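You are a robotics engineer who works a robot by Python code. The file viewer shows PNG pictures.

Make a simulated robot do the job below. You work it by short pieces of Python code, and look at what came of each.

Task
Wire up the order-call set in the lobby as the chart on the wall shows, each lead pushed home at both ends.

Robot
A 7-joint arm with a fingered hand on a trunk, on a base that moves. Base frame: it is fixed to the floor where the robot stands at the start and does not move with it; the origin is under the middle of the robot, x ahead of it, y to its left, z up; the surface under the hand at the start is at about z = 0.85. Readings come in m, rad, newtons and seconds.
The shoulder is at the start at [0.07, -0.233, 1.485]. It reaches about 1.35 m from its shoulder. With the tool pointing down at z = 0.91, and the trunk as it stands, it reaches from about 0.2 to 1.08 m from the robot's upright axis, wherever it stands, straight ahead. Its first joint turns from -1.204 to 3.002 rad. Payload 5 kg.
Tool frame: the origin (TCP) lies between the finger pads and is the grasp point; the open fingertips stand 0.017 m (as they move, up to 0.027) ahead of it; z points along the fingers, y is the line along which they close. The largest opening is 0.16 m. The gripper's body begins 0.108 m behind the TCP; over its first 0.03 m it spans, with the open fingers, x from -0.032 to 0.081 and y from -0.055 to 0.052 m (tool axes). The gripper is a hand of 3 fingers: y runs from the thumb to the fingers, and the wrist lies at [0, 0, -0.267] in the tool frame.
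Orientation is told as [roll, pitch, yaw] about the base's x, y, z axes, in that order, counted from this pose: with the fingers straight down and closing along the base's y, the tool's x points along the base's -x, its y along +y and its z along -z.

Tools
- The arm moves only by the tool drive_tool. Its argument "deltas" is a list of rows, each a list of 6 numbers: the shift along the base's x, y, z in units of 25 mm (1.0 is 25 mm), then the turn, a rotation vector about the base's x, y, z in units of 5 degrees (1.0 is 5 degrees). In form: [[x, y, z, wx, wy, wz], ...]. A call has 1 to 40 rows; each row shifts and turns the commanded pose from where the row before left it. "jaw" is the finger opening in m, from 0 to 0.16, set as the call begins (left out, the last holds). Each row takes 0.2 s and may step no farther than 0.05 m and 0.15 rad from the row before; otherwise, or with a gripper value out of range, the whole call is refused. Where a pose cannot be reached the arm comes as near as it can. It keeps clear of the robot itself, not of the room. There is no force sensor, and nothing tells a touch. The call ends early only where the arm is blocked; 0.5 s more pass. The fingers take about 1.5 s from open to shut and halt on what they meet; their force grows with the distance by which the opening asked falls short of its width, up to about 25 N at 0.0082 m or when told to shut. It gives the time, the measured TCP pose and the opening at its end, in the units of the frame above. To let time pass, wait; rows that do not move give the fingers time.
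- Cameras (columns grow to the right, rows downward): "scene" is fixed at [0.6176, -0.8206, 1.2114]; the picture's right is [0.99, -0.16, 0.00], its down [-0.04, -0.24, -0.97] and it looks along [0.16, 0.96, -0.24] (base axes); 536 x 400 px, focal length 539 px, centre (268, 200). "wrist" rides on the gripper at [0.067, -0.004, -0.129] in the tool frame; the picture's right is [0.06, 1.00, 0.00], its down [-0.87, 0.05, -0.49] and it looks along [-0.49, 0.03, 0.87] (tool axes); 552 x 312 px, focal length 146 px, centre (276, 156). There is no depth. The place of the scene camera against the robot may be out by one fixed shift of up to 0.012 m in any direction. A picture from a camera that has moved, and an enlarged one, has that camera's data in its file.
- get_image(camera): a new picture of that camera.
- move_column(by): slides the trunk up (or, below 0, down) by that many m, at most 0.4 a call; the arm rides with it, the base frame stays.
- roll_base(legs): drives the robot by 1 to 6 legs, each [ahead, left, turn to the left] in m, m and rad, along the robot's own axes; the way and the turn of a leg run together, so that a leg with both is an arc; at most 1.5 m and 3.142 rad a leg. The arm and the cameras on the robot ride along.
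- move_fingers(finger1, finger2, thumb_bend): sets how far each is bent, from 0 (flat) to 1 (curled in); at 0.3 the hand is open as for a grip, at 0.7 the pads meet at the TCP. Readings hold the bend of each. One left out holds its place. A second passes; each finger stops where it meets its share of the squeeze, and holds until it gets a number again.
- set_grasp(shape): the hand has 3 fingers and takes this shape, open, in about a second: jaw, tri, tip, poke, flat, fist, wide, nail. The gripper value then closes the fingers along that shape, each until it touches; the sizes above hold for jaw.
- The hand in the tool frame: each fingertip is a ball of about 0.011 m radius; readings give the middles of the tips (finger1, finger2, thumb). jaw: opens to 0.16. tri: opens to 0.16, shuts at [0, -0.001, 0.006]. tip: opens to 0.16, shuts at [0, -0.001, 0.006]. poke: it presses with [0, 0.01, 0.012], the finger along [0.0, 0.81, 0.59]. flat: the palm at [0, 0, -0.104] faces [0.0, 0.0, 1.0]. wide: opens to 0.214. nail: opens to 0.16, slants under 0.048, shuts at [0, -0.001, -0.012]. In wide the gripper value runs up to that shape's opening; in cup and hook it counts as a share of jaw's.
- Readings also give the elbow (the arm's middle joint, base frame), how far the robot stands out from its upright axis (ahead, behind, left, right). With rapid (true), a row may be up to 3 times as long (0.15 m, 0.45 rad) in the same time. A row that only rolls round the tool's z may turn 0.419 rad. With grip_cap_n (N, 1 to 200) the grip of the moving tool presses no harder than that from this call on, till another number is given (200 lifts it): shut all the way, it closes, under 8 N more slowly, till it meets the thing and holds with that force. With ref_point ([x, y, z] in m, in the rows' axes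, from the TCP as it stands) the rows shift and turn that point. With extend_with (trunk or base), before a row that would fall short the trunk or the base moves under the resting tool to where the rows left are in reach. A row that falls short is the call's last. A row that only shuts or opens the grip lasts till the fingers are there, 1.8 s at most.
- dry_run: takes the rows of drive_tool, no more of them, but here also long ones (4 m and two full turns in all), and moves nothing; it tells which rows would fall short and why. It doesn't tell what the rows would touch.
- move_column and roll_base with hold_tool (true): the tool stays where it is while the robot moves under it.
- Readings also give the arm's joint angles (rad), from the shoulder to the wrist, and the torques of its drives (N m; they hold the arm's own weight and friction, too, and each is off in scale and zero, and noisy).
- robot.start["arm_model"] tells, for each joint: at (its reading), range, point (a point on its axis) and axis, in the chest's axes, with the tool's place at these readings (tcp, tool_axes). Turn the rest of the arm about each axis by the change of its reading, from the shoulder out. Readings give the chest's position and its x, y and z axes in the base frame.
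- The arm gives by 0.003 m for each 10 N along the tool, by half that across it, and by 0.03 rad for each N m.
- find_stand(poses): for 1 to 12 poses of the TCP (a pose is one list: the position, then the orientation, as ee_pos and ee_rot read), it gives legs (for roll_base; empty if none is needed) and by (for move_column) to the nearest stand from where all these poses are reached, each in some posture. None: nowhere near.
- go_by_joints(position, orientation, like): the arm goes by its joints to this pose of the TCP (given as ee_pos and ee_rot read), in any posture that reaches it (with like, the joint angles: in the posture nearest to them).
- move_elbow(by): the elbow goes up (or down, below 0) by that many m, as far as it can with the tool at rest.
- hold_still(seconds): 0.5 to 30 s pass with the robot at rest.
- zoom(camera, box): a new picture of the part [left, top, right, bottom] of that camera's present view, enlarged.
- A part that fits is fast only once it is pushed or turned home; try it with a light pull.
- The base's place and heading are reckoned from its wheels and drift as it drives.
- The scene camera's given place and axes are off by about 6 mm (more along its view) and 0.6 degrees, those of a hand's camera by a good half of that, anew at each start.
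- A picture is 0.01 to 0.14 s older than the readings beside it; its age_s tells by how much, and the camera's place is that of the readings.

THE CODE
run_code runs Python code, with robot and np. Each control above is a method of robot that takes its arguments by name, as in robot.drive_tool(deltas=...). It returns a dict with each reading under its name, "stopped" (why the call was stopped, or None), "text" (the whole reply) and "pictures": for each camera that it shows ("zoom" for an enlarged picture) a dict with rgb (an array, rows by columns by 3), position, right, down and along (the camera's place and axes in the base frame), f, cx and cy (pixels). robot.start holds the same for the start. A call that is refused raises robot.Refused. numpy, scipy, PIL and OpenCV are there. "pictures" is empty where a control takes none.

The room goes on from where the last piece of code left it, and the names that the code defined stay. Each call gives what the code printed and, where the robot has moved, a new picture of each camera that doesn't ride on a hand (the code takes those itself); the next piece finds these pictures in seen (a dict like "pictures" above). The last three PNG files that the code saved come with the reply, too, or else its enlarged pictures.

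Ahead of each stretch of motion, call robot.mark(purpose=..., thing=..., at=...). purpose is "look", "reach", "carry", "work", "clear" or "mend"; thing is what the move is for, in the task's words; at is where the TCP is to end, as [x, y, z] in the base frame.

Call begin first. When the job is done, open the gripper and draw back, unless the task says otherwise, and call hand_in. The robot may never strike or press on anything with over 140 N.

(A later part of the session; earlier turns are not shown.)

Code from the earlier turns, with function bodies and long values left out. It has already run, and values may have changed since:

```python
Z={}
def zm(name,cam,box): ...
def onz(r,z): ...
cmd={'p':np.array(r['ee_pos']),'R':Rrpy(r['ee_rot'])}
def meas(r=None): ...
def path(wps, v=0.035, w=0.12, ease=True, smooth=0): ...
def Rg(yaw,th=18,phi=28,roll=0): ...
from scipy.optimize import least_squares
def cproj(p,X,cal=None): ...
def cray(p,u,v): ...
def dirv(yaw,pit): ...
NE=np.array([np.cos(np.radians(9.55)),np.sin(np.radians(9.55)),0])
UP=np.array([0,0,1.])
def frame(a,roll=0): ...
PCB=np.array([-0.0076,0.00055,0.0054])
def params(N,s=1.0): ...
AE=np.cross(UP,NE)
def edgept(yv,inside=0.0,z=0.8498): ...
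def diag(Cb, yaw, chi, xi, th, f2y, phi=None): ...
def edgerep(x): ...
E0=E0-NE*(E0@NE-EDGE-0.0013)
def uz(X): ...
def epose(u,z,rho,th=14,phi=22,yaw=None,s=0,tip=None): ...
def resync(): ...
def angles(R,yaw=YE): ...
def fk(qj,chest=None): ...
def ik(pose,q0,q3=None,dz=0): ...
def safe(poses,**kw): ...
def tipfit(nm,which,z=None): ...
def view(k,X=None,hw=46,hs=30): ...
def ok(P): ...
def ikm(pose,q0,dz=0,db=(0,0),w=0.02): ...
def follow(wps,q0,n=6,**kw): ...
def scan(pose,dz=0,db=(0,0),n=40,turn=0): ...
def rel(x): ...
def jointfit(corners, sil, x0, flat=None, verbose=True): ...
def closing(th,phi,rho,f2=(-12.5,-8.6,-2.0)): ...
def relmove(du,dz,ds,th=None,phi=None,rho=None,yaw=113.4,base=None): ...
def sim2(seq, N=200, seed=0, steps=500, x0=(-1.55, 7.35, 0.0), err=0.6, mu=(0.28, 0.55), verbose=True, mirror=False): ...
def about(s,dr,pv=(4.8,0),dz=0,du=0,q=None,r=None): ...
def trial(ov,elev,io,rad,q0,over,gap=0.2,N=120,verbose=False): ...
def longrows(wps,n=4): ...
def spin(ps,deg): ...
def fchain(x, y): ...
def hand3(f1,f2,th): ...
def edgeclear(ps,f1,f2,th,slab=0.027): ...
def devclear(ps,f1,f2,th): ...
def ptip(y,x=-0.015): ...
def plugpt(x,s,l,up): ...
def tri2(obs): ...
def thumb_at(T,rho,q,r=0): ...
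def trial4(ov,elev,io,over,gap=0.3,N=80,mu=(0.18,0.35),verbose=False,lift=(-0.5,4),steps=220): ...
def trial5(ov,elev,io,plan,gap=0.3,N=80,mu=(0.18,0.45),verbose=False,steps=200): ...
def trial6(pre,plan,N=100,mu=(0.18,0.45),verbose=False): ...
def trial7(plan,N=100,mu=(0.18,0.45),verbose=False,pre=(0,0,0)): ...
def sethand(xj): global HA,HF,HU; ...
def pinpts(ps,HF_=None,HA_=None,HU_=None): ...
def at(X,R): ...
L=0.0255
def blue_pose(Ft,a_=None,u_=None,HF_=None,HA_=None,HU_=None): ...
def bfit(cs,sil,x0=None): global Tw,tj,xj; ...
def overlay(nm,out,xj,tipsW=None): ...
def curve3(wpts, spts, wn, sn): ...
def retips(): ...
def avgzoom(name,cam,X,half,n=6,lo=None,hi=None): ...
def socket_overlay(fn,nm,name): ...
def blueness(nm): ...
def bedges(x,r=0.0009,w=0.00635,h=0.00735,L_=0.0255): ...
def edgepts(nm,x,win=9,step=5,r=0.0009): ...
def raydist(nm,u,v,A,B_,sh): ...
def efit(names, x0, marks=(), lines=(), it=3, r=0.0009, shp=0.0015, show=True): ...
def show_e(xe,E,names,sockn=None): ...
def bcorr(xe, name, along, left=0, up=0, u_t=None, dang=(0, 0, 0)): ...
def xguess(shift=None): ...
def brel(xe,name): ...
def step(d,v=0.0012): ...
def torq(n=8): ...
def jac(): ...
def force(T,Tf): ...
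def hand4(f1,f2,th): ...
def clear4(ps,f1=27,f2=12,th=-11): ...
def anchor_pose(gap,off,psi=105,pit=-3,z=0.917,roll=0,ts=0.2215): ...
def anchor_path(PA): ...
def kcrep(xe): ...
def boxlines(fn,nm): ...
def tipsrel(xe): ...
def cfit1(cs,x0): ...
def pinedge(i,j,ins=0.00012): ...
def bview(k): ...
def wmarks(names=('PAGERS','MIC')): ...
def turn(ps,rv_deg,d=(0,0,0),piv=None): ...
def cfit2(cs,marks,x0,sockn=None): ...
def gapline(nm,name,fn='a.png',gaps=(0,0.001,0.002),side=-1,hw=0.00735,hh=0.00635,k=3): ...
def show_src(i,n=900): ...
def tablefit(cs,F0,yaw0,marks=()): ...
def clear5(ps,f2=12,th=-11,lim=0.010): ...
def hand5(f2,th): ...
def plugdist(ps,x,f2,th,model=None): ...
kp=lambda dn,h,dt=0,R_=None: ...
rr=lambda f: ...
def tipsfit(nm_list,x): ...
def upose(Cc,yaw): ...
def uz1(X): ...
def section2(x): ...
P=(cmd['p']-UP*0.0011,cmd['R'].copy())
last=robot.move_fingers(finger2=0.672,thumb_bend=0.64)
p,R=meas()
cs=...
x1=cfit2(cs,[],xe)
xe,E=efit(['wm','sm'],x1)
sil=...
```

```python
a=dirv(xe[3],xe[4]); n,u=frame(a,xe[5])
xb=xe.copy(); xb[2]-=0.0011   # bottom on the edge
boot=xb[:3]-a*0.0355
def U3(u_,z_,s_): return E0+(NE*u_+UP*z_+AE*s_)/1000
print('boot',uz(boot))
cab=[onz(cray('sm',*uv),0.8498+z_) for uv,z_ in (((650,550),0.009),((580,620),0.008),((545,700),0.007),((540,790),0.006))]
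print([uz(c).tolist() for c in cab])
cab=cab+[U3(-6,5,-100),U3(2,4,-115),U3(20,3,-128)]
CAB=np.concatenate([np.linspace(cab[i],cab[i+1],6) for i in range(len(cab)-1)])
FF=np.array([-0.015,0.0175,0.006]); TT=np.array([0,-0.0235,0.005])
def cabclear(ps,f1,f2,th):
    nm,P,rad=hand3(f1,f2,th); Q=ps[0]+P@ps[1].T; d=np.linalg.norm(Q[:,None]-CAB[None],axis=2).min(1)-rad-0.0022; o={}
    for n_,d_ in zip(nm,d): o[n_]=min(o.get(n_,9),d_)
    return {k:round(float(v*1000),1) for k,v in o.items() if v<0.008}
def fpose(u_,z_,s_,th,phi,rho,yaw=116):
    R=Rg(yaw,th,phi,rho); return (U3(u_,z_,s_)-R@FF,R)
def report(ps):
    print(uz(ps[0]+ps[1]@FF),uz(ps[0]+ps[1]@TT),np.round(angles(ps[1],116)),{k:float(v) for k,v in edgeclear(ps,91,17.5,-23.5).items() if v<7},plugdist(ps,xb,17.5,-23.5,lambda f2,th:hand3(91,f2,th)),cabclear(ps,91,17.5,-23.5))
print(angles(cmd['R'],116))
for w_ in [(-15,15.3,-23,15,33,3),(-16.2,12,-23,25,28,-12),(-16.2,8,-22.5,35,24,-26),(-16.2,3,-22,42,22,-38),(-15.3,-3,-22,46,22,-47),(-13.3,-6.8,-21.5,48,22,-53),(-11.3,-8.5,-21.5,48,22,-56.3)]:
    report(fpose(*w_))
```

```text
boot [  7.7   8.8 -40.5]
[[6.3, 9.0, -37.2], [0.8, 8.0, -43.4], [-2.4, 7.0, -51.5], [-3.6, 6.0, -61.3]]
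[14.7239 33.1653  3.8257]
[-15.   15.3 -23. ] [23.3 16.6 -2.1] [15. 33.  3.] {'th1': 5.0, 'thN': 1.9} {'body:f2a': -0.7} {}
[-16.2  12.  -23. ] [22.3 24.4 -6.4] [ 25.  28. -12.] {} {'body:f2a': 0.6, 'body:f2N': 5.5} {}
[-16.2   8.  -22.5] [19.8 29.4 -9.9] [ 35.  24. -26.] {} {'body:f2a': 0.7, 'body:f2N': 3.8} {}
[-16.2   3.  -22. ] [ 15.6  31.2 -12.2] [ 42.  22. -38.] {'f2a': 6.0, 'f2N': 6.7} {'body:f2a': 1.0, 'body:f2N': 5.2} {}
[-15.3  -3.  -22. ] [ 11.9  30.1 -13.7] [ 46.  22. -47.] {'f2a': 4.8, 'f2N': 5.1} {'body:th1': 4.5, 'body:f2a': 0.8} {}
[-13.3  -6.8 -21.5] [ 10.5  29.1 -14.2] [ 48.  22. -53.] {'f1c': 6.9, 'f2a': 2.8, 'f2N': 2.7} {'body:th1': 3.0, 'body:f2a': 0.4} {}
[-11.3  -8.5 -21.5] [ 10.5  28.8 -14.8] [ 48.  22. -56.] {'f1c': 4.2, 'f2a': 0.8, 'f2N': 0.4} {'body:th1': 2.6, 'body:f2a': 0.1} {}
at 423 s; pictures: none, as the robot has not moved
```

```python
off=U3(-14.8,15.2,-23)-(cmd['p']+cmd['R']@FF); print('off',np.round(off*1000,1),np.round([off@NE*1000,off[2]*1000,off@AE*1000],1))
def fcmd(*w_,**k):
    ps=fpose(*w_,**k); return (ps[0]-off,ps[1])
W=[fcmd(-15.7,12.5,-23,25,28,-12),fcmd(-15.9,9,-22.5,35,24,-26)]
PP=path(W,v=0.002,w=0.05); print(len(PP))
robot.mark(purpose='reach',thing='blue lead, second plug: grip across its top and bottom',at=[float(v) for v in W[-1][0]])
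r=safe(PP); print(np.round(last['joint angles'],2))
XC=xb[:3]-a*0.013
avgzoom('wn','wrist',XC,46,n=3); avgzoom('sn','scene',XC+UP*0.004,32,n=3)
```

```text
off [-1.2  2.3  0.1] [-0.8  0.1  2.4]
14
err mm [-0.3 -1.6  1. ] deg [ 0.22 -0.17  0.11]
[ 1.24  1.11 -2.    2.03 -0.39  0.06 -1.9 ]
at 426 s; pictures: scene, wn.png, sn.png
```

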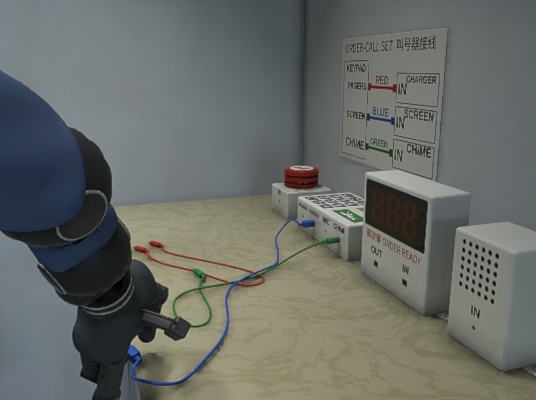

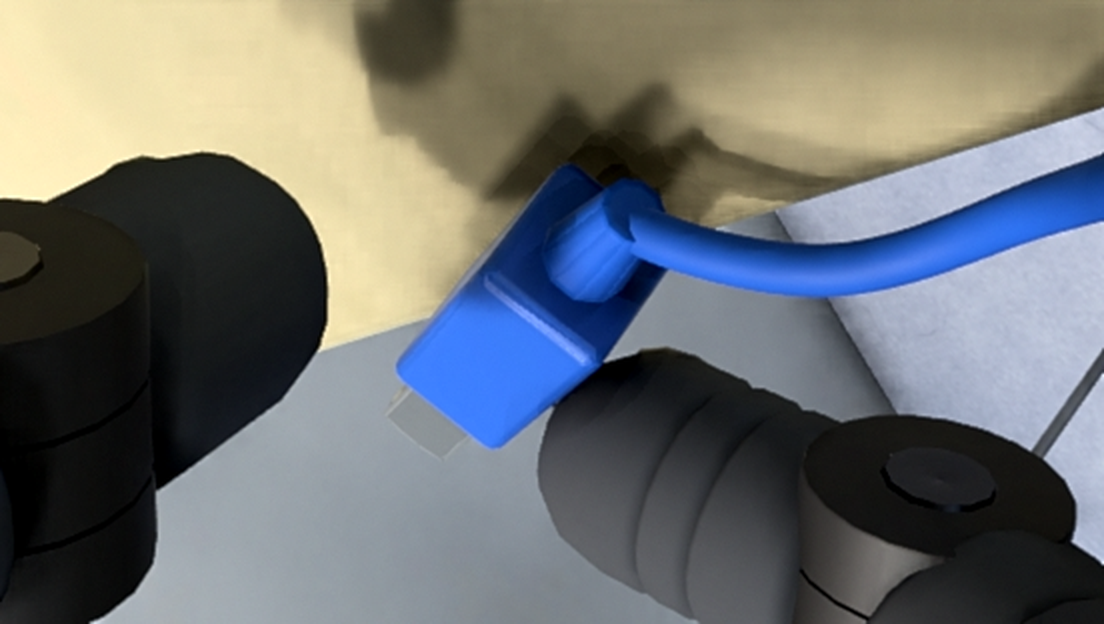

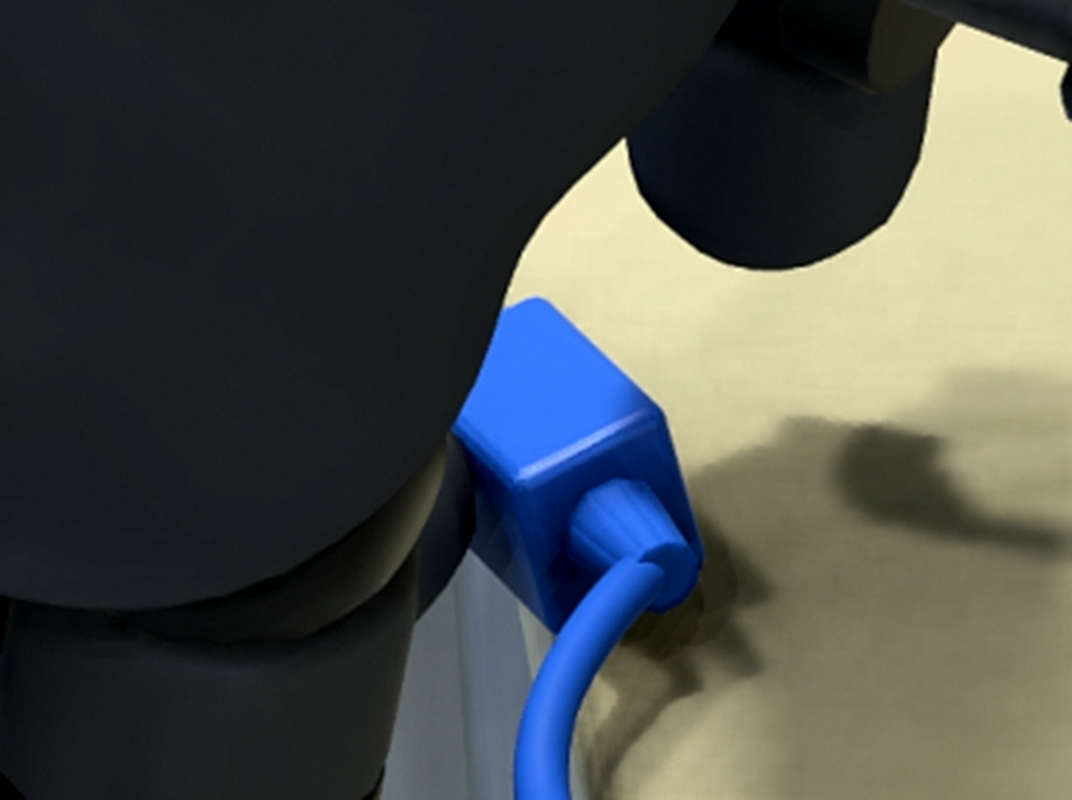

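```python
cs=[('wn',L,-1,1,487,273),('wn',L,1,1,595,366),('wn',0,1,1,497,448),('wn',L,-1,-1,570,165),('wn',0,-1,1,398,372),
    ('sn',L,1,1,518,482),('sn',L,-1,1,660,410),('sn',L,-1,-1,703,560),('sn',L,1,-1,556,632),('sn',0,-1,1,539,297)]
x1=cfit2(cs,[],xe)
xe,E=efit(['wn','sn'],x1,show=False); show_e(xe,E,['wn','sn']); tipsrel(xe); section2(xe)
for uv in [(780,210),(950,155),(1100,108),(425,321),(325,351)]:
    o,d=cray('wn',*uv); print(uz(onz((o+xe[6:9],d),0.8498)))
sil=[('sn',2,u,v) for u,v in[(627,145),(641,195),(700,252),(770,270),(830,257),(887,222),(920,160)]]+[('wn',2,u,v) for u,v in[(215,154),(275,183),(313,232),(327,300),(315,352)]]+[('wn',1,u,v) for u,v in[(650,349),(600,367),(553,405),(538,465),(552,520),(595,567)]]+[('sn',1,u,v) for u,v in[(475,490),(470,545),(445,588)]]
xj,Tw,tj=jointfit(cs,sil,xe[:6],flat=(0.0128,0.7))
```

```text
rms 0.81 [116.2  -3.8  -9.6] [1.1 1.6 0.8]
n 195 rms 0.44 ang [116.4  -2.7 -10. ] +- [0.2 0.6 0.4] shift [-0.   0.9  0.2]
f1 n/u/s [ 60.7 -43.2  59.8]
f2 n/u/s [16.3  5.6 15.2]
th n/u/s [-24.3  20.   14.9]
  s 0 [[-7.8, -1.2, -7.7], [4.1, 1.0, -4.0], [1.5, 15.5, -4.1]] (BL,BR,TR)
  s 0.013 [[-4.0, -0.6, -20.1], [7.9, 1.6, -16.4], [5.3, 16.1, -16.5]] (BL,BR,TR)
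  s 0.0255 [[-0.4, 0.0, -32.1], [11.5, 2.2, -28.3], [8.9, 16.7, -28.4]] (BL,BR,TR)
[  0.4   0.  -44.8]
[  0.7   0.  -62.8]
[  0.9   0.  -75.8]
[-0.1  0.  10.6]
[-0.2  0.  33.2]
plug [-3.2  7.  -6.1] [116.1  -4.4  -9.6] hand shift [-0.3  1.2  0.3] tips [[-15.3, 17.3, 5.9], [-0.2, -23.3, 5.3]] rms 0.82
f2 uz [-15.9  10.4 -25. ] left/up/behind [16.9  5.2 14.8]
th uz [ 19.9  31.4 -12.5] left/up/behind [-24.   19.6  14.6]
chi -50 gap 5.9 | xi 35 gap 9.9 | iota 19.4 | th_eff 39.1
  s 0 [[-7.9, -1.3], [4.1, 0.8], [1.4, 15.2]] (BL,BR,TR)
  s 0.0128 [[-4.2, -0.3], [7.7, 1.8], [5.1, 16.2]] (BL,BR,TR)
  s 0.0255 [[-0.6, 0.6], [11.3, 2.8], [8.7, 17.2]] (BL,BR,TR)
at 426 s; pictures: a.png, b.png
```

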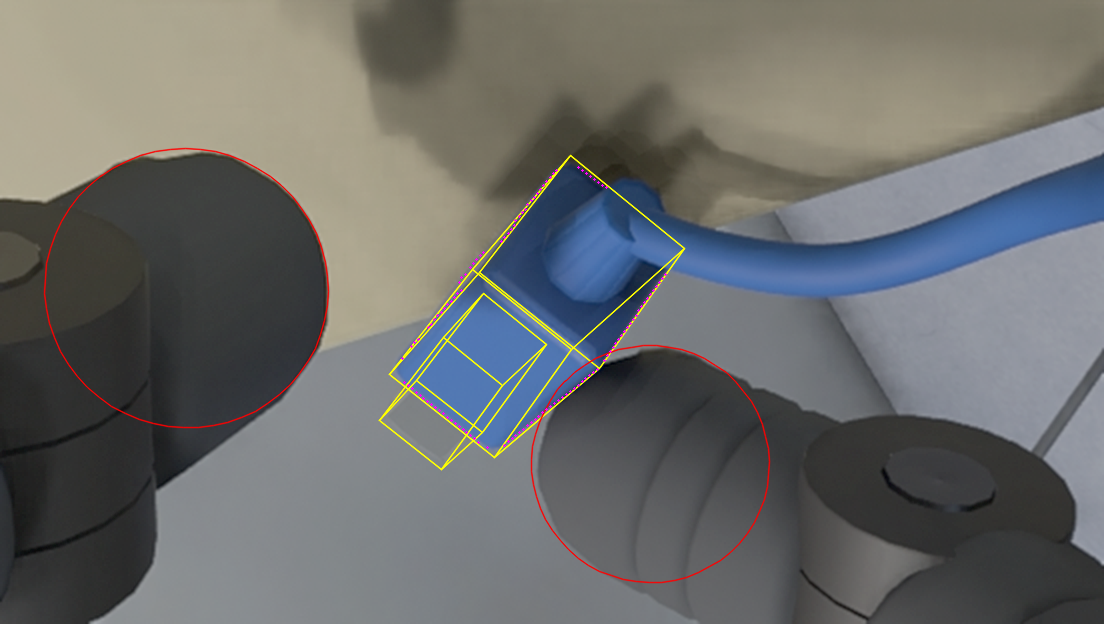

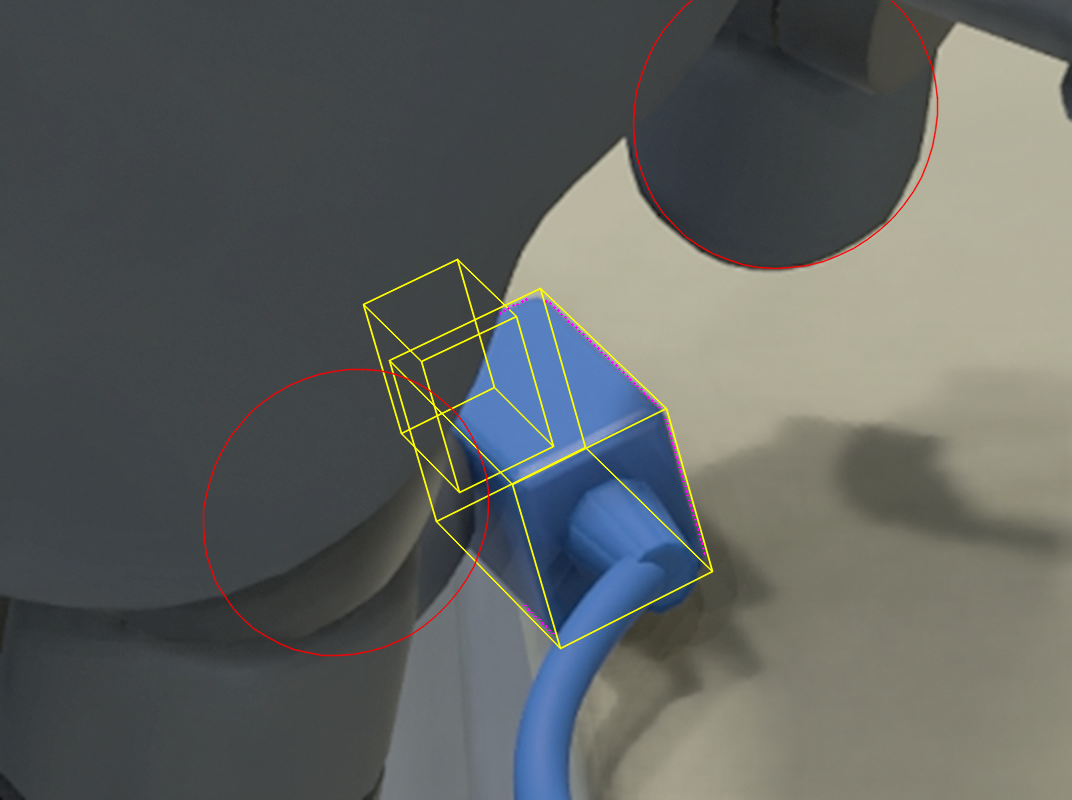

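```python
p,R=meas(); print('closing dir',np.round([-R[:,1]@NE,-R[2,1],-R[:,1]@AE],2))
off=Tw[0]-(cmd['p']+cmd['R']@FF); print('off',np.round([off@NE*1000,off[2]*1000,off@AE*1000],1))
last=robot.move_fingers(finger2=0.687); print(np.round(np.array(last['fingertips'])*1000,1).tolist(),last['bend'])
avgzoom('wo','wrist',XC,46,n=3); avgzoom('so','scene',XC+UP*0.004,32,n=3)
```

```text
closing dir [0.59 0.61 0.52]
off [-0.8  1.6 -0.1]
[[15.2, 90.5, 5.4], [-14.8, 13.7, 5.3], [0.1, -23.6, 4.9]] [0.3, 0.68, 0.64]
at 427 s; pictures: scene, wo.png, so.png
```

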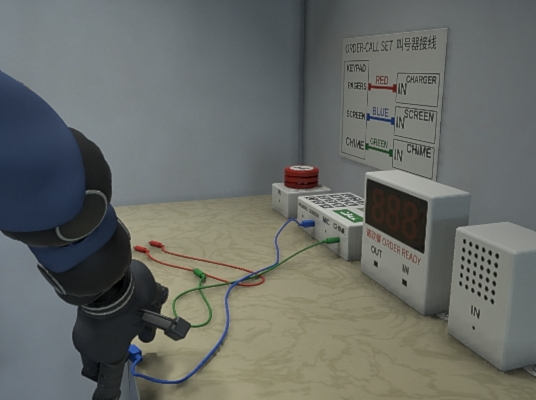

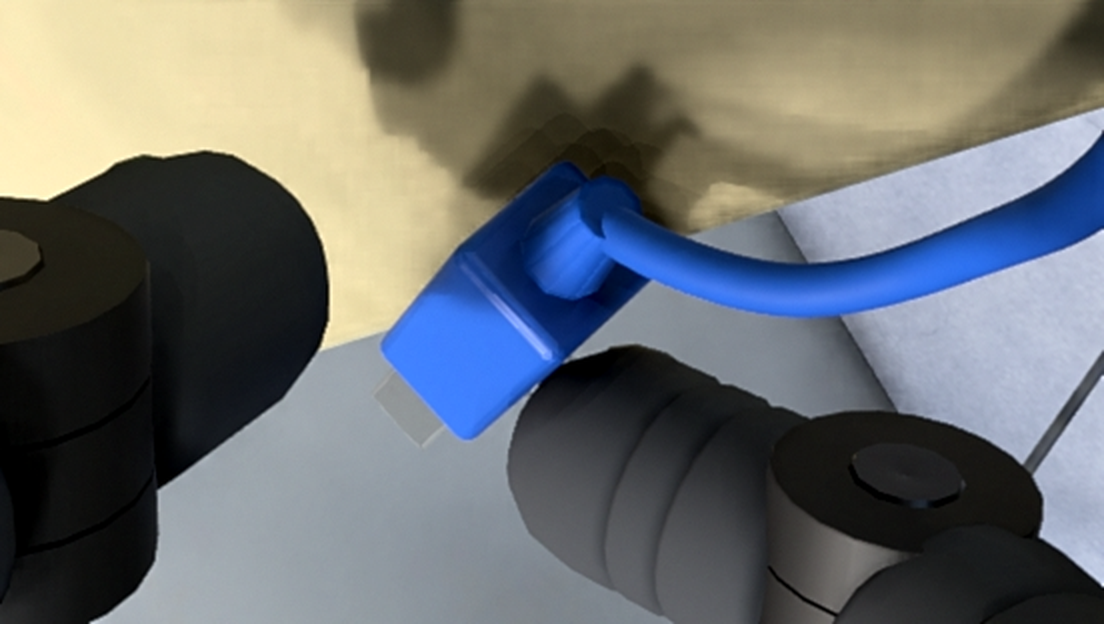

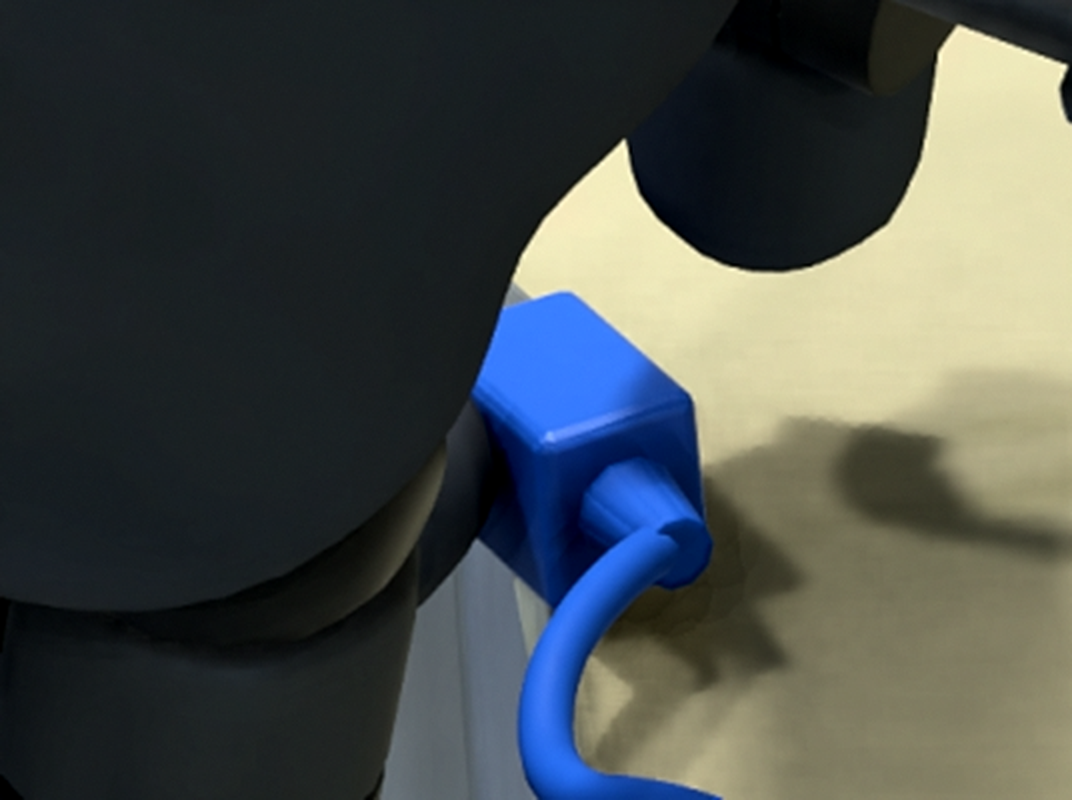

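```python
cs=[('wo',L,-1,1,464,251),('wo',L,1,1,556,360),('wo',0,1,1,467,440),('wo',L,-1,-1,566,162),('wo',0,-1,1,382,348),
    ('so',L,1,1,545,445),('so',L,-1,1,690,394),('so',L,1,-1,555,605),('so',0,-1,1,568,292)]
x1=cfit2(cs,[],xe)
xe,E=efit(['wo','so'],x1,show=False); show_e(xe,E,['wo','so']); tipsrel(xe); section2(xe)
sil=[('so',2,u,v) for u,v in[(627,145),(641,195),(700,252),(770,271),(830,258),(887,224),(920,160)]]+[('wo',2,u,v) for u,v in[(215,153),(275,182),(314,232),(328,300),(316,352)]]+[('wo',1,u,v) for u,v in[(630,345),(570,362),(523,403),(507,462),(521,517),(565,565)]]+[('so',1,u,v) for u,v in[(497,470),(482,530),(450,575)]]
xj,Tw,tj=jointfit(cs,sil,xe[:6],flat=(0.0128,0.7))
zm('sall','scene',[110,290,250,395])
```

```text
rms 0.90 [116.3  -5.2   0.6] [1.  1.4 0.9]
n 210 rms 0.29 ang [116.6  -5.1   0.4] +- [0.2 0.4 0.4] shift [-0.4  0.9  0.1]
f1 n/u/s [ 53.2 -56.9  56.6]
f2 n/u/s [16.3  3.5 14.2]
th n/u/s [-19.   22.6  15.2]
  s 0 [[-8.0, 0.6, -8.8], [4.1, 0.5, -5.1], [3.8, 15.2, -3.8]] (BL,BR,TR)
  s 0.013 [[-4.2, 1.7, -21.2], [7.9, 1.7, -17.5], [7.6, 16.3, -16.2]] (BL,BR,TR)
  s 0.0255 [[-0.6, 2.8, -33.1], [11.6, 2.8, -29.4], [11.3, 17.4, -28.1]] (BL,BR,TR)
plug [-2.   6.1 -3.3] [116.3  -5.7   0.6] hand shift [-0.4  2.6 -0.5] tips [[-15.3, 14.4, 5.8], [-0.3, -23.3, 5.4]] rms 0.87
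f2 uz [-14.   11.5 -22.4] left/up/behind [17.   3.7 15.3]
th uz [ 20.1  30.6 -11.2] left/up/behind [-18.6  23.2  16.3]
chi -46 gap 4.8 | xi 52 gap 8.4 | iota 28.7 | th_eff 40.2
  s 0 [[-7.9, -1.1], [4.3, -1.3], [4.0, 13.4]] (BL,BR,TR)
  s 0.0128 [[-4.2, 0.2], [7.9, 0.0], [7.6, 14.7]] (BL,BR,TR)
  s 0.0255 [[-0.6, 1.4], [11.6, 1.3], [11.3, 15.9]] (BL,BR,TR)
at 427 s; pictures: a.png, b.png, sall.png
```

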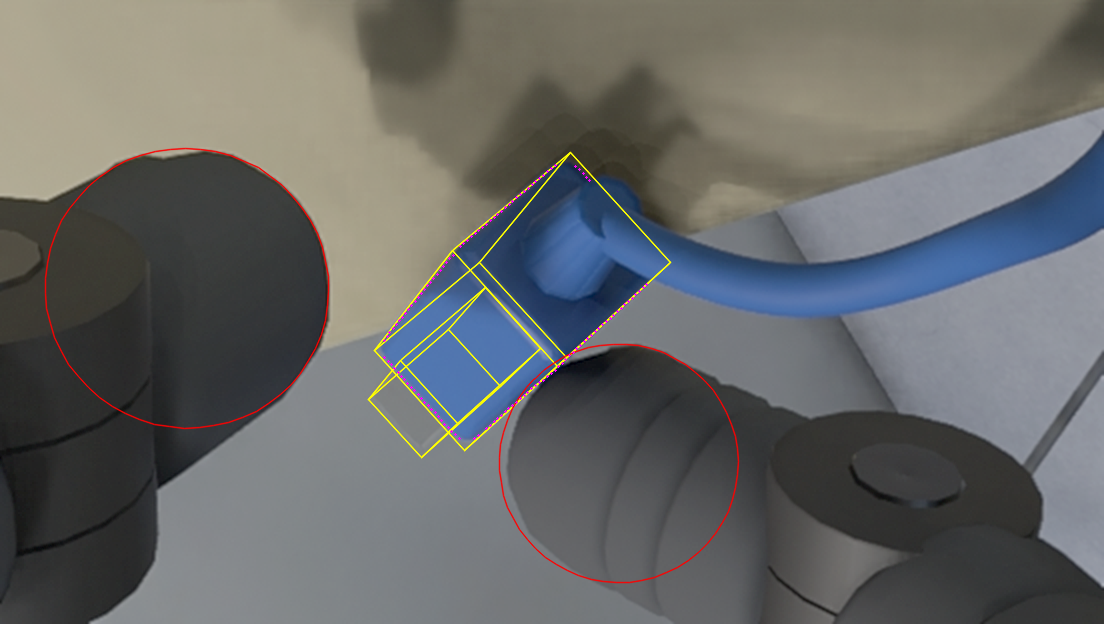

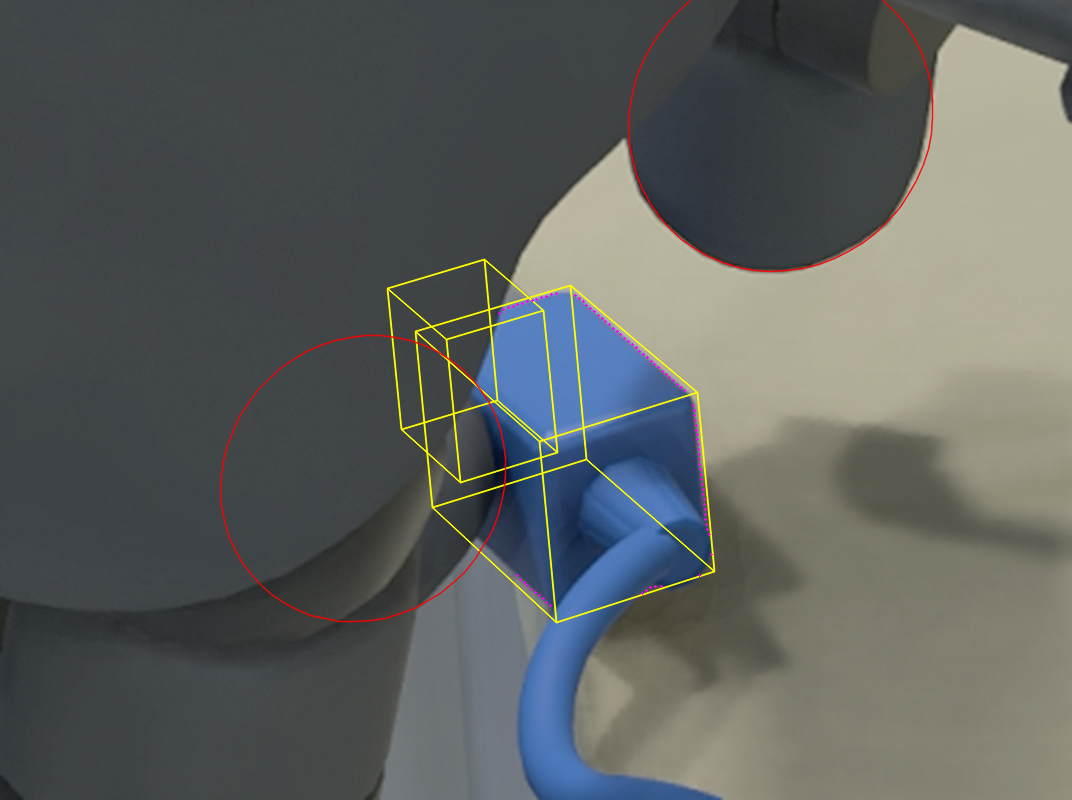

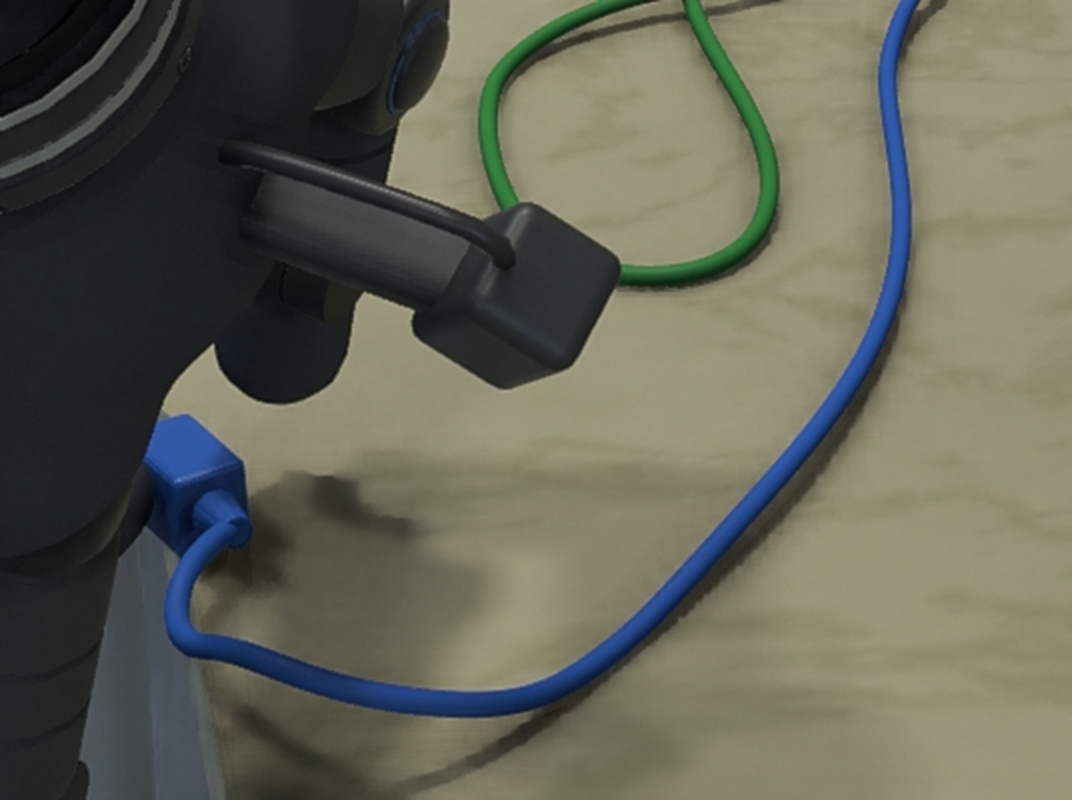

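```python
xb=xe.copy(); cc=xe[:3]-dirv(xe[3],xe[4])*0.013; cc[2]=0.8498+0.00735; xb[4]=xb[5]=0; a=dirv(xb[3],0); n,u=frame(a,0); xb[:3]=cc+a*0.013
FF=np.array([-0.015,0.0143,0.0058])
F2now=(Tw[0]+(meas()[0]+xe[6:9]+meas()[1]@FF))/2; print(uz(F2now))
off=F2now-(cmd['p']+cmd['R']@FF); print('off',np.round([off@NE*1000,off[2]*1000,off@AE*1000],1))
def thumb_tip(y): return np.array([0,y,np.interp(y,[-30,-20,-10,-4.6,2,6],[5,5,4.3,2.7,-1,-4])])/1000
def prel(X): d=X-xb[:3]; return np.round(np.array([d@n,d@u+0.00735,-d@a])*1000,1)
def landing(ps,sink=0):
    for y in np.arange(-24,6,0.1):
        T=ps[0]+ps[1]@thumb_tip(y); l,h,s_=prel(T); dd=np.hypot(max(0,-l-6.35),h-14.7)
        if dd<11.6-sink: return round(y,1),prel(T).tolist(),'xi %.0f'%np.degrees(np.arctan2(h-14.7,-l-6.35))
for w_ in [(-14.4,8.5,-21.8,42,22,-33),(-14.4,8.5,-21.8,42,22,-36),(-14.4,8.5,-21.8,42,22,-39),(-14.4,7,-21.8,44,22,-39),(-14.4,7,-21.8,44,22,-42),(-14.4,5.5,-21.8,44,22,-43)]:
    ps=fpose(*w_); print(w_,prel(ps[0]+ps[1]@FF),landing(ps),landing(ps,1.5),plugdist(ps,xb,14.3,-23.5,lambda f2,th:hand3(91,f2,th)),{k:float(v) for k,v in edgeclear(ps,91,14.3,-23.5).items() if v<7})
```

```text
[-14.   11.7 -23.3]
off [-0.7  0.8  0.1]
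(-14.4, 8.5, -21.8, 42, 22, -33) [16.3  8.5 11.2] (np.float64(-14.5), [-11.4, 25.1, 14.6], 'xi 64') (np.float64(-12.7), [-10.2, 23.9, 15.2], 'xi 67') {'body:f2a': -0.6, 'body:f2N': 1.2, 'pin:f2N': 6.0} {'f2a': 6.1, 'f2N': 5.5}
(-14.4, 8.5, -21.8, 42, 22, -36) [16.3  8.5 11.2] (np.float64(-13.4), [-9.8, 25.7, 15.0], 'xi 73') (np.float64(-11.7), [-8.7, 24.5, 15.5], 'xi 77') {'body:f2a': -0.6, 'body:f2N': 0.6, 'pin:f2N': 5.6} {'f2a': 6.1, 'f2N': 5.0}
(-14.4, 8.5, -21.8, 42, 22, -39) [16.3  8.5 11.2] (np.float64(-12.1), [-8.1, 26.1, 15.4], 'xi 81') (np.float64(-10.2), [-7.0, 24.7, 16.0], 'xi 86') {'body:f2a': -0.6, 'body:f2N': 0.0, 'pin:f2N': 5.3} {'f2a': 6.1, 'f2N': 4.5}
(-14.4, 7, -21.8, 44, 22, -39) [16.3  7.  11.2] (np.float64(-14.0), [-9.3, 25.9, 14.7], 'xi 75') (np.float64(-12.2), [-8.2, 24.6, 15.3], 'xi 79') {'body:f2a': -0.6, 'body:f2N': 1.4, 'pin:f2N': 5.5} {'f2a': 5.4, 'f2N': 4.8}
(-14.4, 7, -21.8, 44, 22, -42) [16.3  7.  11.2] (np.float64(-12.6), [-7.5, 26.2, 15.2], 'xi 84') (np.float64(-10.7), [-6.5, 24.7, 15.8], 'xi 89') {'body:f2a': -0.6, 'body:f2N': 0.8, 'pin:f2N': 5.1} {'f2a': 5.4, 'f2N': 4.3}
(-14.4, 5.5, -21.8, 44, 22, -43) [16.3  5.5 11.2] (np.float64(-13.9), [-7.9, 26.1, 14.8], 'xi 82') (np.float64(-12.1), [-6.9, 24.7, 15.3], 'xi 87') {'body:f2a': -0.6, 'body:f2N': 2.1, 'pin:f2N': 5.8} {'f2a': 4.8, 'f2N': 4.2}
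at 427 s; pictures: none, as the robot has not moved
```

```python
W=[fcmd(-14.15,7.6,-23.3,44,24,-40)]
PP=path(W,v=0.002,w=0.04); print(len(PP))
robot.mark(purpose='reach',thing='blue lead, second plug: grip across its top and bottom',at=[float(v) for v in W[-1][0]])
r=safe(PP); print(np.round(last['joint angles'],2))
avgzoom('wp','wrist',XC,46,n=3); avgzoom('sp','scene',XC+UP*0.006,32,n=3)
```

```text
10
err mm [ 0.  -0.8  0.2] deg [ 0.22 -0.28 -0.02]
[ 1.13  1.15 -1.99  1.95 -0.15  0.29 -2.13]
at 429 s; pictures: scene, wp.png, sp.png
```

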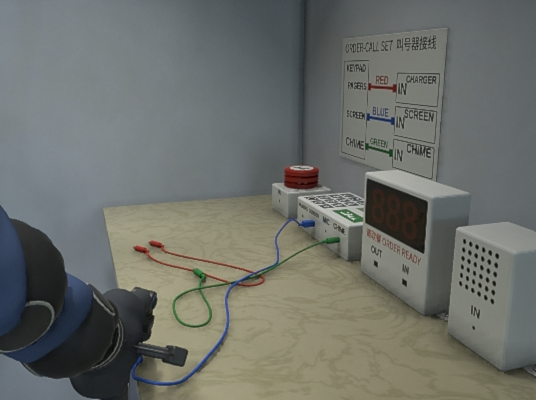

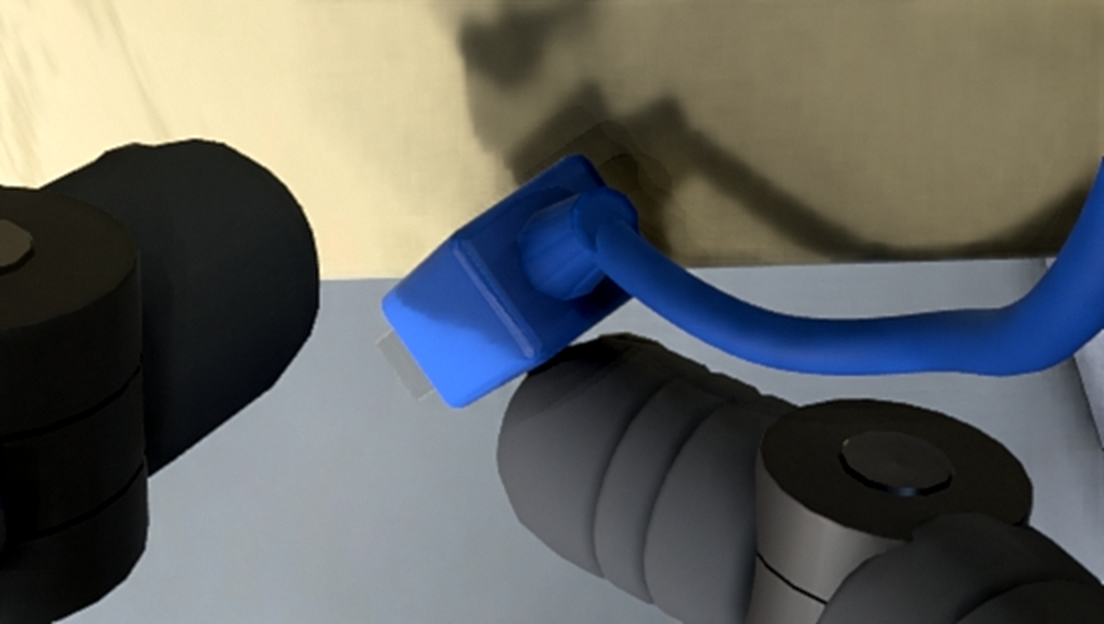

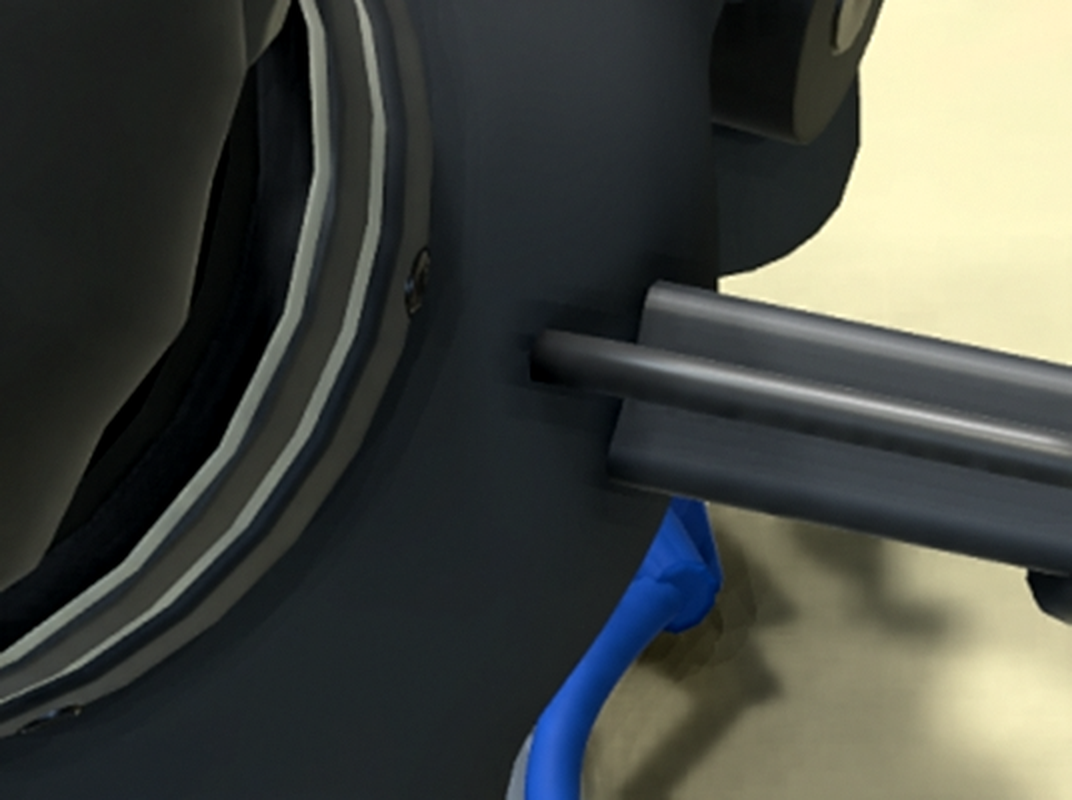

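```python
UE=0.0004  # true edge inside my model edge
def edgefit(nm,cs,epts,x0,sil=(),s_prev=None,touch=True,extra=()):
    p,R=meas(); t0=np.array([FF,TT]); rad=[0.0105,0.0116]; A=E0+NE*UE; B_=A+AE
    def lowest(x):
        a=dirv(x[3],x[4]); n,u=frame(a,x[5]); S=np.array([x[:3]-a*s+n*l-u*0.00735 for s in np.linspace(0.0006,L-0.0006,9) for l in np.linspace(-0.0057,0.0057,24)])
        uu=(S-A)@NE; return (S[:,2]-0.8498+np.maximum(0,-uu)*1.0).min()
    x=np.r_[x0[:9],np.zeros(6)]; E=[]
    for it in range(3):
        if it: E=edgepts(nm,x,win=[9,6,4][it])+sum([edgepts(k,x,win=4) for k in extra],[])
        def res(x):
            a=dirv(x[3],x[4]); n,u=frame(a,x[5]); V=bedges(x); c=np.mean(list(V.values()),0); o=[]
            for k,s,i,j,uu,vv in cs: o+=list((cproj(Z[k],x[:3]-a*s+n*i*0.00605+u*j*0.00705-(x[6:9] if k[0]=='w' else 0))-[uu,vv])/(3 if it==0 else 6))
            for k,k1,k2,uu,vv in E:
                d,m=raydist(k,uu,vv,V[k1],V[k2],x[6:9] if k[0]=='w' else 0); o.append((d*np.sign((V[k1]-c)@m)-0.0009)/0.0004)
            for uv in epts: o.append(raydist(nm,*uv,A,B_,x[6:9])[0]/0.0002)
            T=p+x[6:9]+(t0+x[9:15].reshape(2,3))@R.T
            for k,f,uu,vv in sil:
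                o0,D=cray(Z[k],uu,vv); o0=o0+(x[6:9] if k[0]=='w' else 0); o.append((np.linalg.norm(np.cross(T[f-1]-o0,D))-rad[f-1]+0.0001)/0.0003)
            if touch: o.append(lowest(x)/0.0003)
            if s_prev is not None: o.append(((x[:3]-E0)@AE-s_prev/1000)/0.0015)
            return np.r_[o,x[6:9]/0.0015,x[9:15]/np.array([0.0005,0.002,0.001]*2)]
        s=least_squares(res,x,x_scale=[1e-3]*3+[0.02]*3+[1e-3]*9,loss='soft_l1'); x=s.x
    t=t0+x[9:15].reshape(2,3); T=p+x[6:9]+t@R.T; a=dirv(x[3],x[4]); n,u=frame(a,x[5])
    print('rms %.2f n %d'%(np.sqrt(np.mean(s.fun**2)),len(E)),'ang',np.round(np.degrees(x[3:6]),1),'shift',np.round(x[6:9]*1000,1),'tips',np.round(t*1000,1).tolist(),'lowest %.1f'%(lowest(x)*1000)); o=[]
    for k,tw in zip(('f2','th'),T):
        v=np.array([(tw-x[:3])@n,(tw-x[:3])@u,-(tw-x[:3])@a])*1000; o.append(v); print(k,'uz',uz(tw),'left/up/behind',np.round(v,1))
    f,tt=o[0][:2]-[6.35,-7.35],o[1][:2]-[-6.35,7.35]
    print('chi %.0f gap %.1f | xi %.0f gap %.1f | iota %.1f'%(np.degrees(np.arctan2(-f[1],f[0])),np.hypot(max(f[0],0),min(f[1],0))-10.5,np.degrees(np.arctan2(tt[1],-tt[0])),np.hypot(min(tt[0],0),max(tt[1],0))-11.6,np.degrees(np.arctan2(o[1][1]-o[0][1],o[0][0]-o[1][0]))))
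    section2(x); return x,T,t,E
cs=[('wp',L,-1,1,455,235),('wp',L,1,1,535,358),('wp',0,1,1,456,408),('wp',L,-1,-1,578,154),('wp',0,-1,1,382,302)]
sil=[('wp',2,u,v) for u,v in[(195,139),(255,165),(300,212),(319,280),(308,335)]]+[('wp',1,u,v) for u,v in[(565,347),(515,390),(498,450),(512,505),(555,553)]]+[('sp',2,u,v) for u,v in[(725,276),(775,260),(835,210),(860,145)]]
xj,Tw,tj,E=edgefit('wp',cs,[(325,280),(385,278),(690,268),(850,263),(1040,257)],xe,sil,s_prev=-5.5); show_e(xj[:9],E,['wp','sp'])
```

```text
rms 0.37 n 113 ang [115.1  -2.6  -8.6] shift [-0.9 -0.2  0.4] tips [[-14.8, 14.4, 6.3], [0.4, -23.7, 5.1]] lowest 0.1
f2 uz [-14.1   6.9 -23.9] left/up/behind [17.1  1.6 14. ]
th uz [ 14.5  34.9 -15.2] left/up/behind [-16.6  24.8  14.6]
chi -40 gap 0.3 | xi 60 gap 8.7 | iota 34.5
  s 0 [[-6.2, -1.0, -7.5], [5.9, 0.9, -4.1], [3.6, 15.4, -4.0]] (BL,BR,TR)
  s 0.013 [[-2.8, -0.4, -20.1], [9.3, 1.5, -16.6], [7.0, 16.0, -16.6]] (BL,BR,TR)
  s 0.0255 [[0.6, 0.2, -32.1], [12.7, 2.1, -28.6], [10.4, 16.6, -28.6]] (BL,BR,TR)
at 429 s; pictures: a.png, b.png
```

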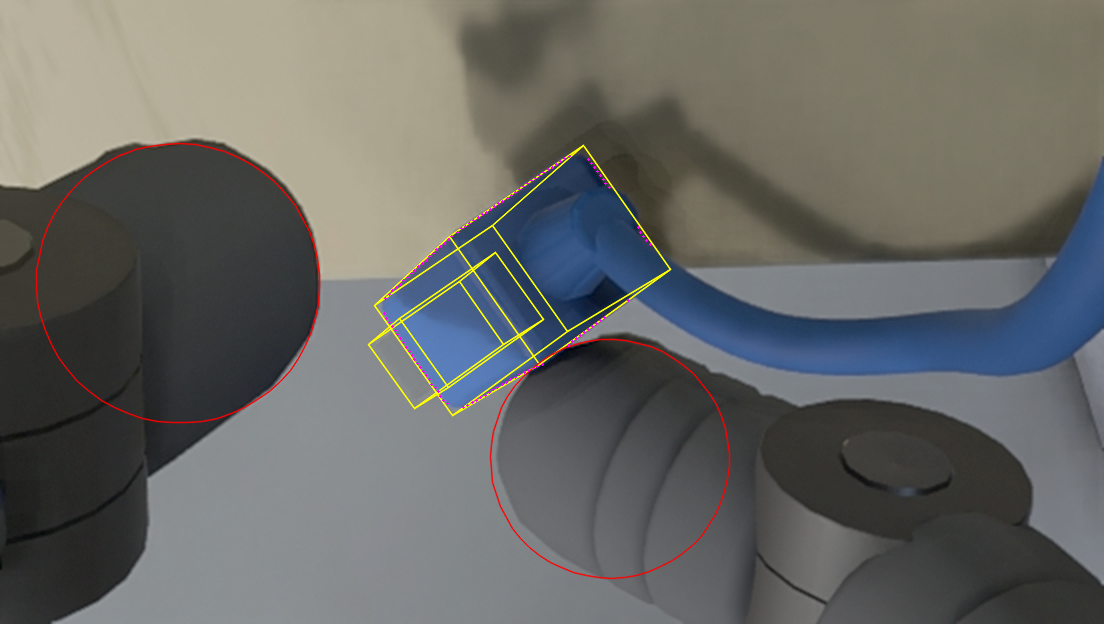

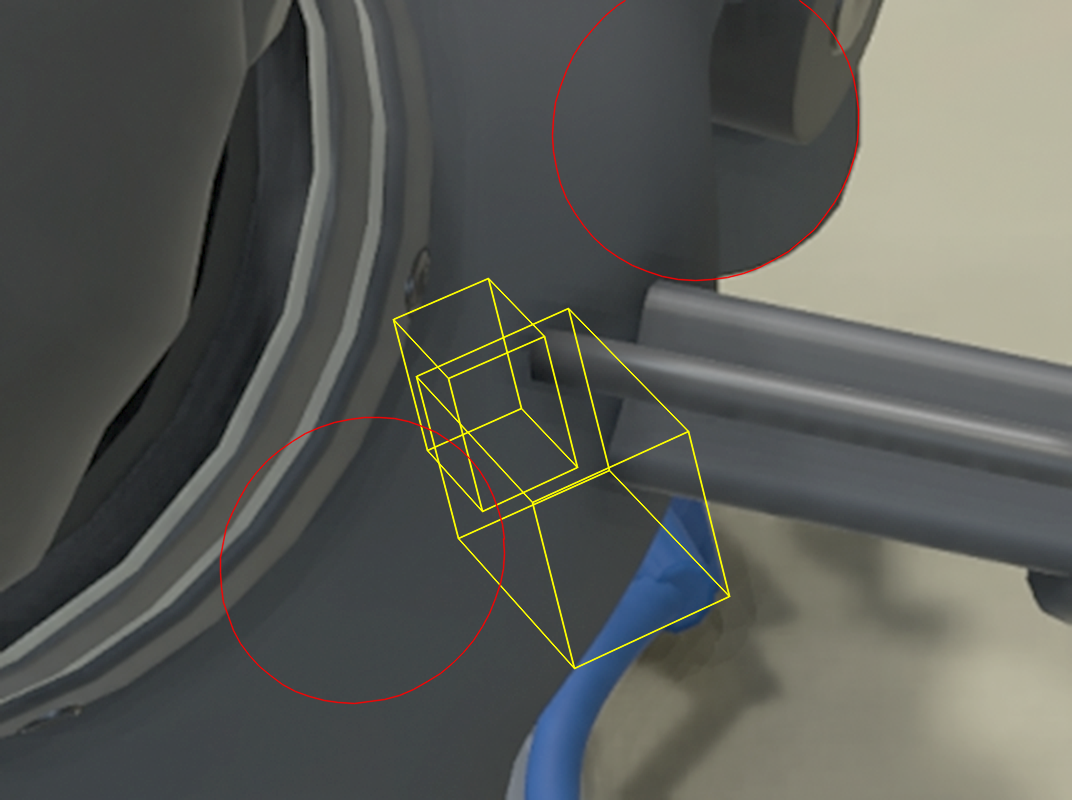

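```python
last=robot.move_fingers(thumb_bend=0.708); print(np.round(np.array(last['fingertips'])*1000,1).tolist(),last['bend'],last['joint torques'])
avgzoom('wq','wrist',XC,46,n=3); avgzoom('sq','scene',XC+UP*0.006,32,n=3)
```

```text
[[15.2, 90.5, 5.4], [-15.7, 15.8, 7.3], [-0.9, -11.1, 5.0]] [0.3, 0.67, 0.7] [28.02, 13.5, 11.81, 7.25, 1.47, 0.46, 0.37]
at 431 s; pictures: scene, wq.png, sq.png
```

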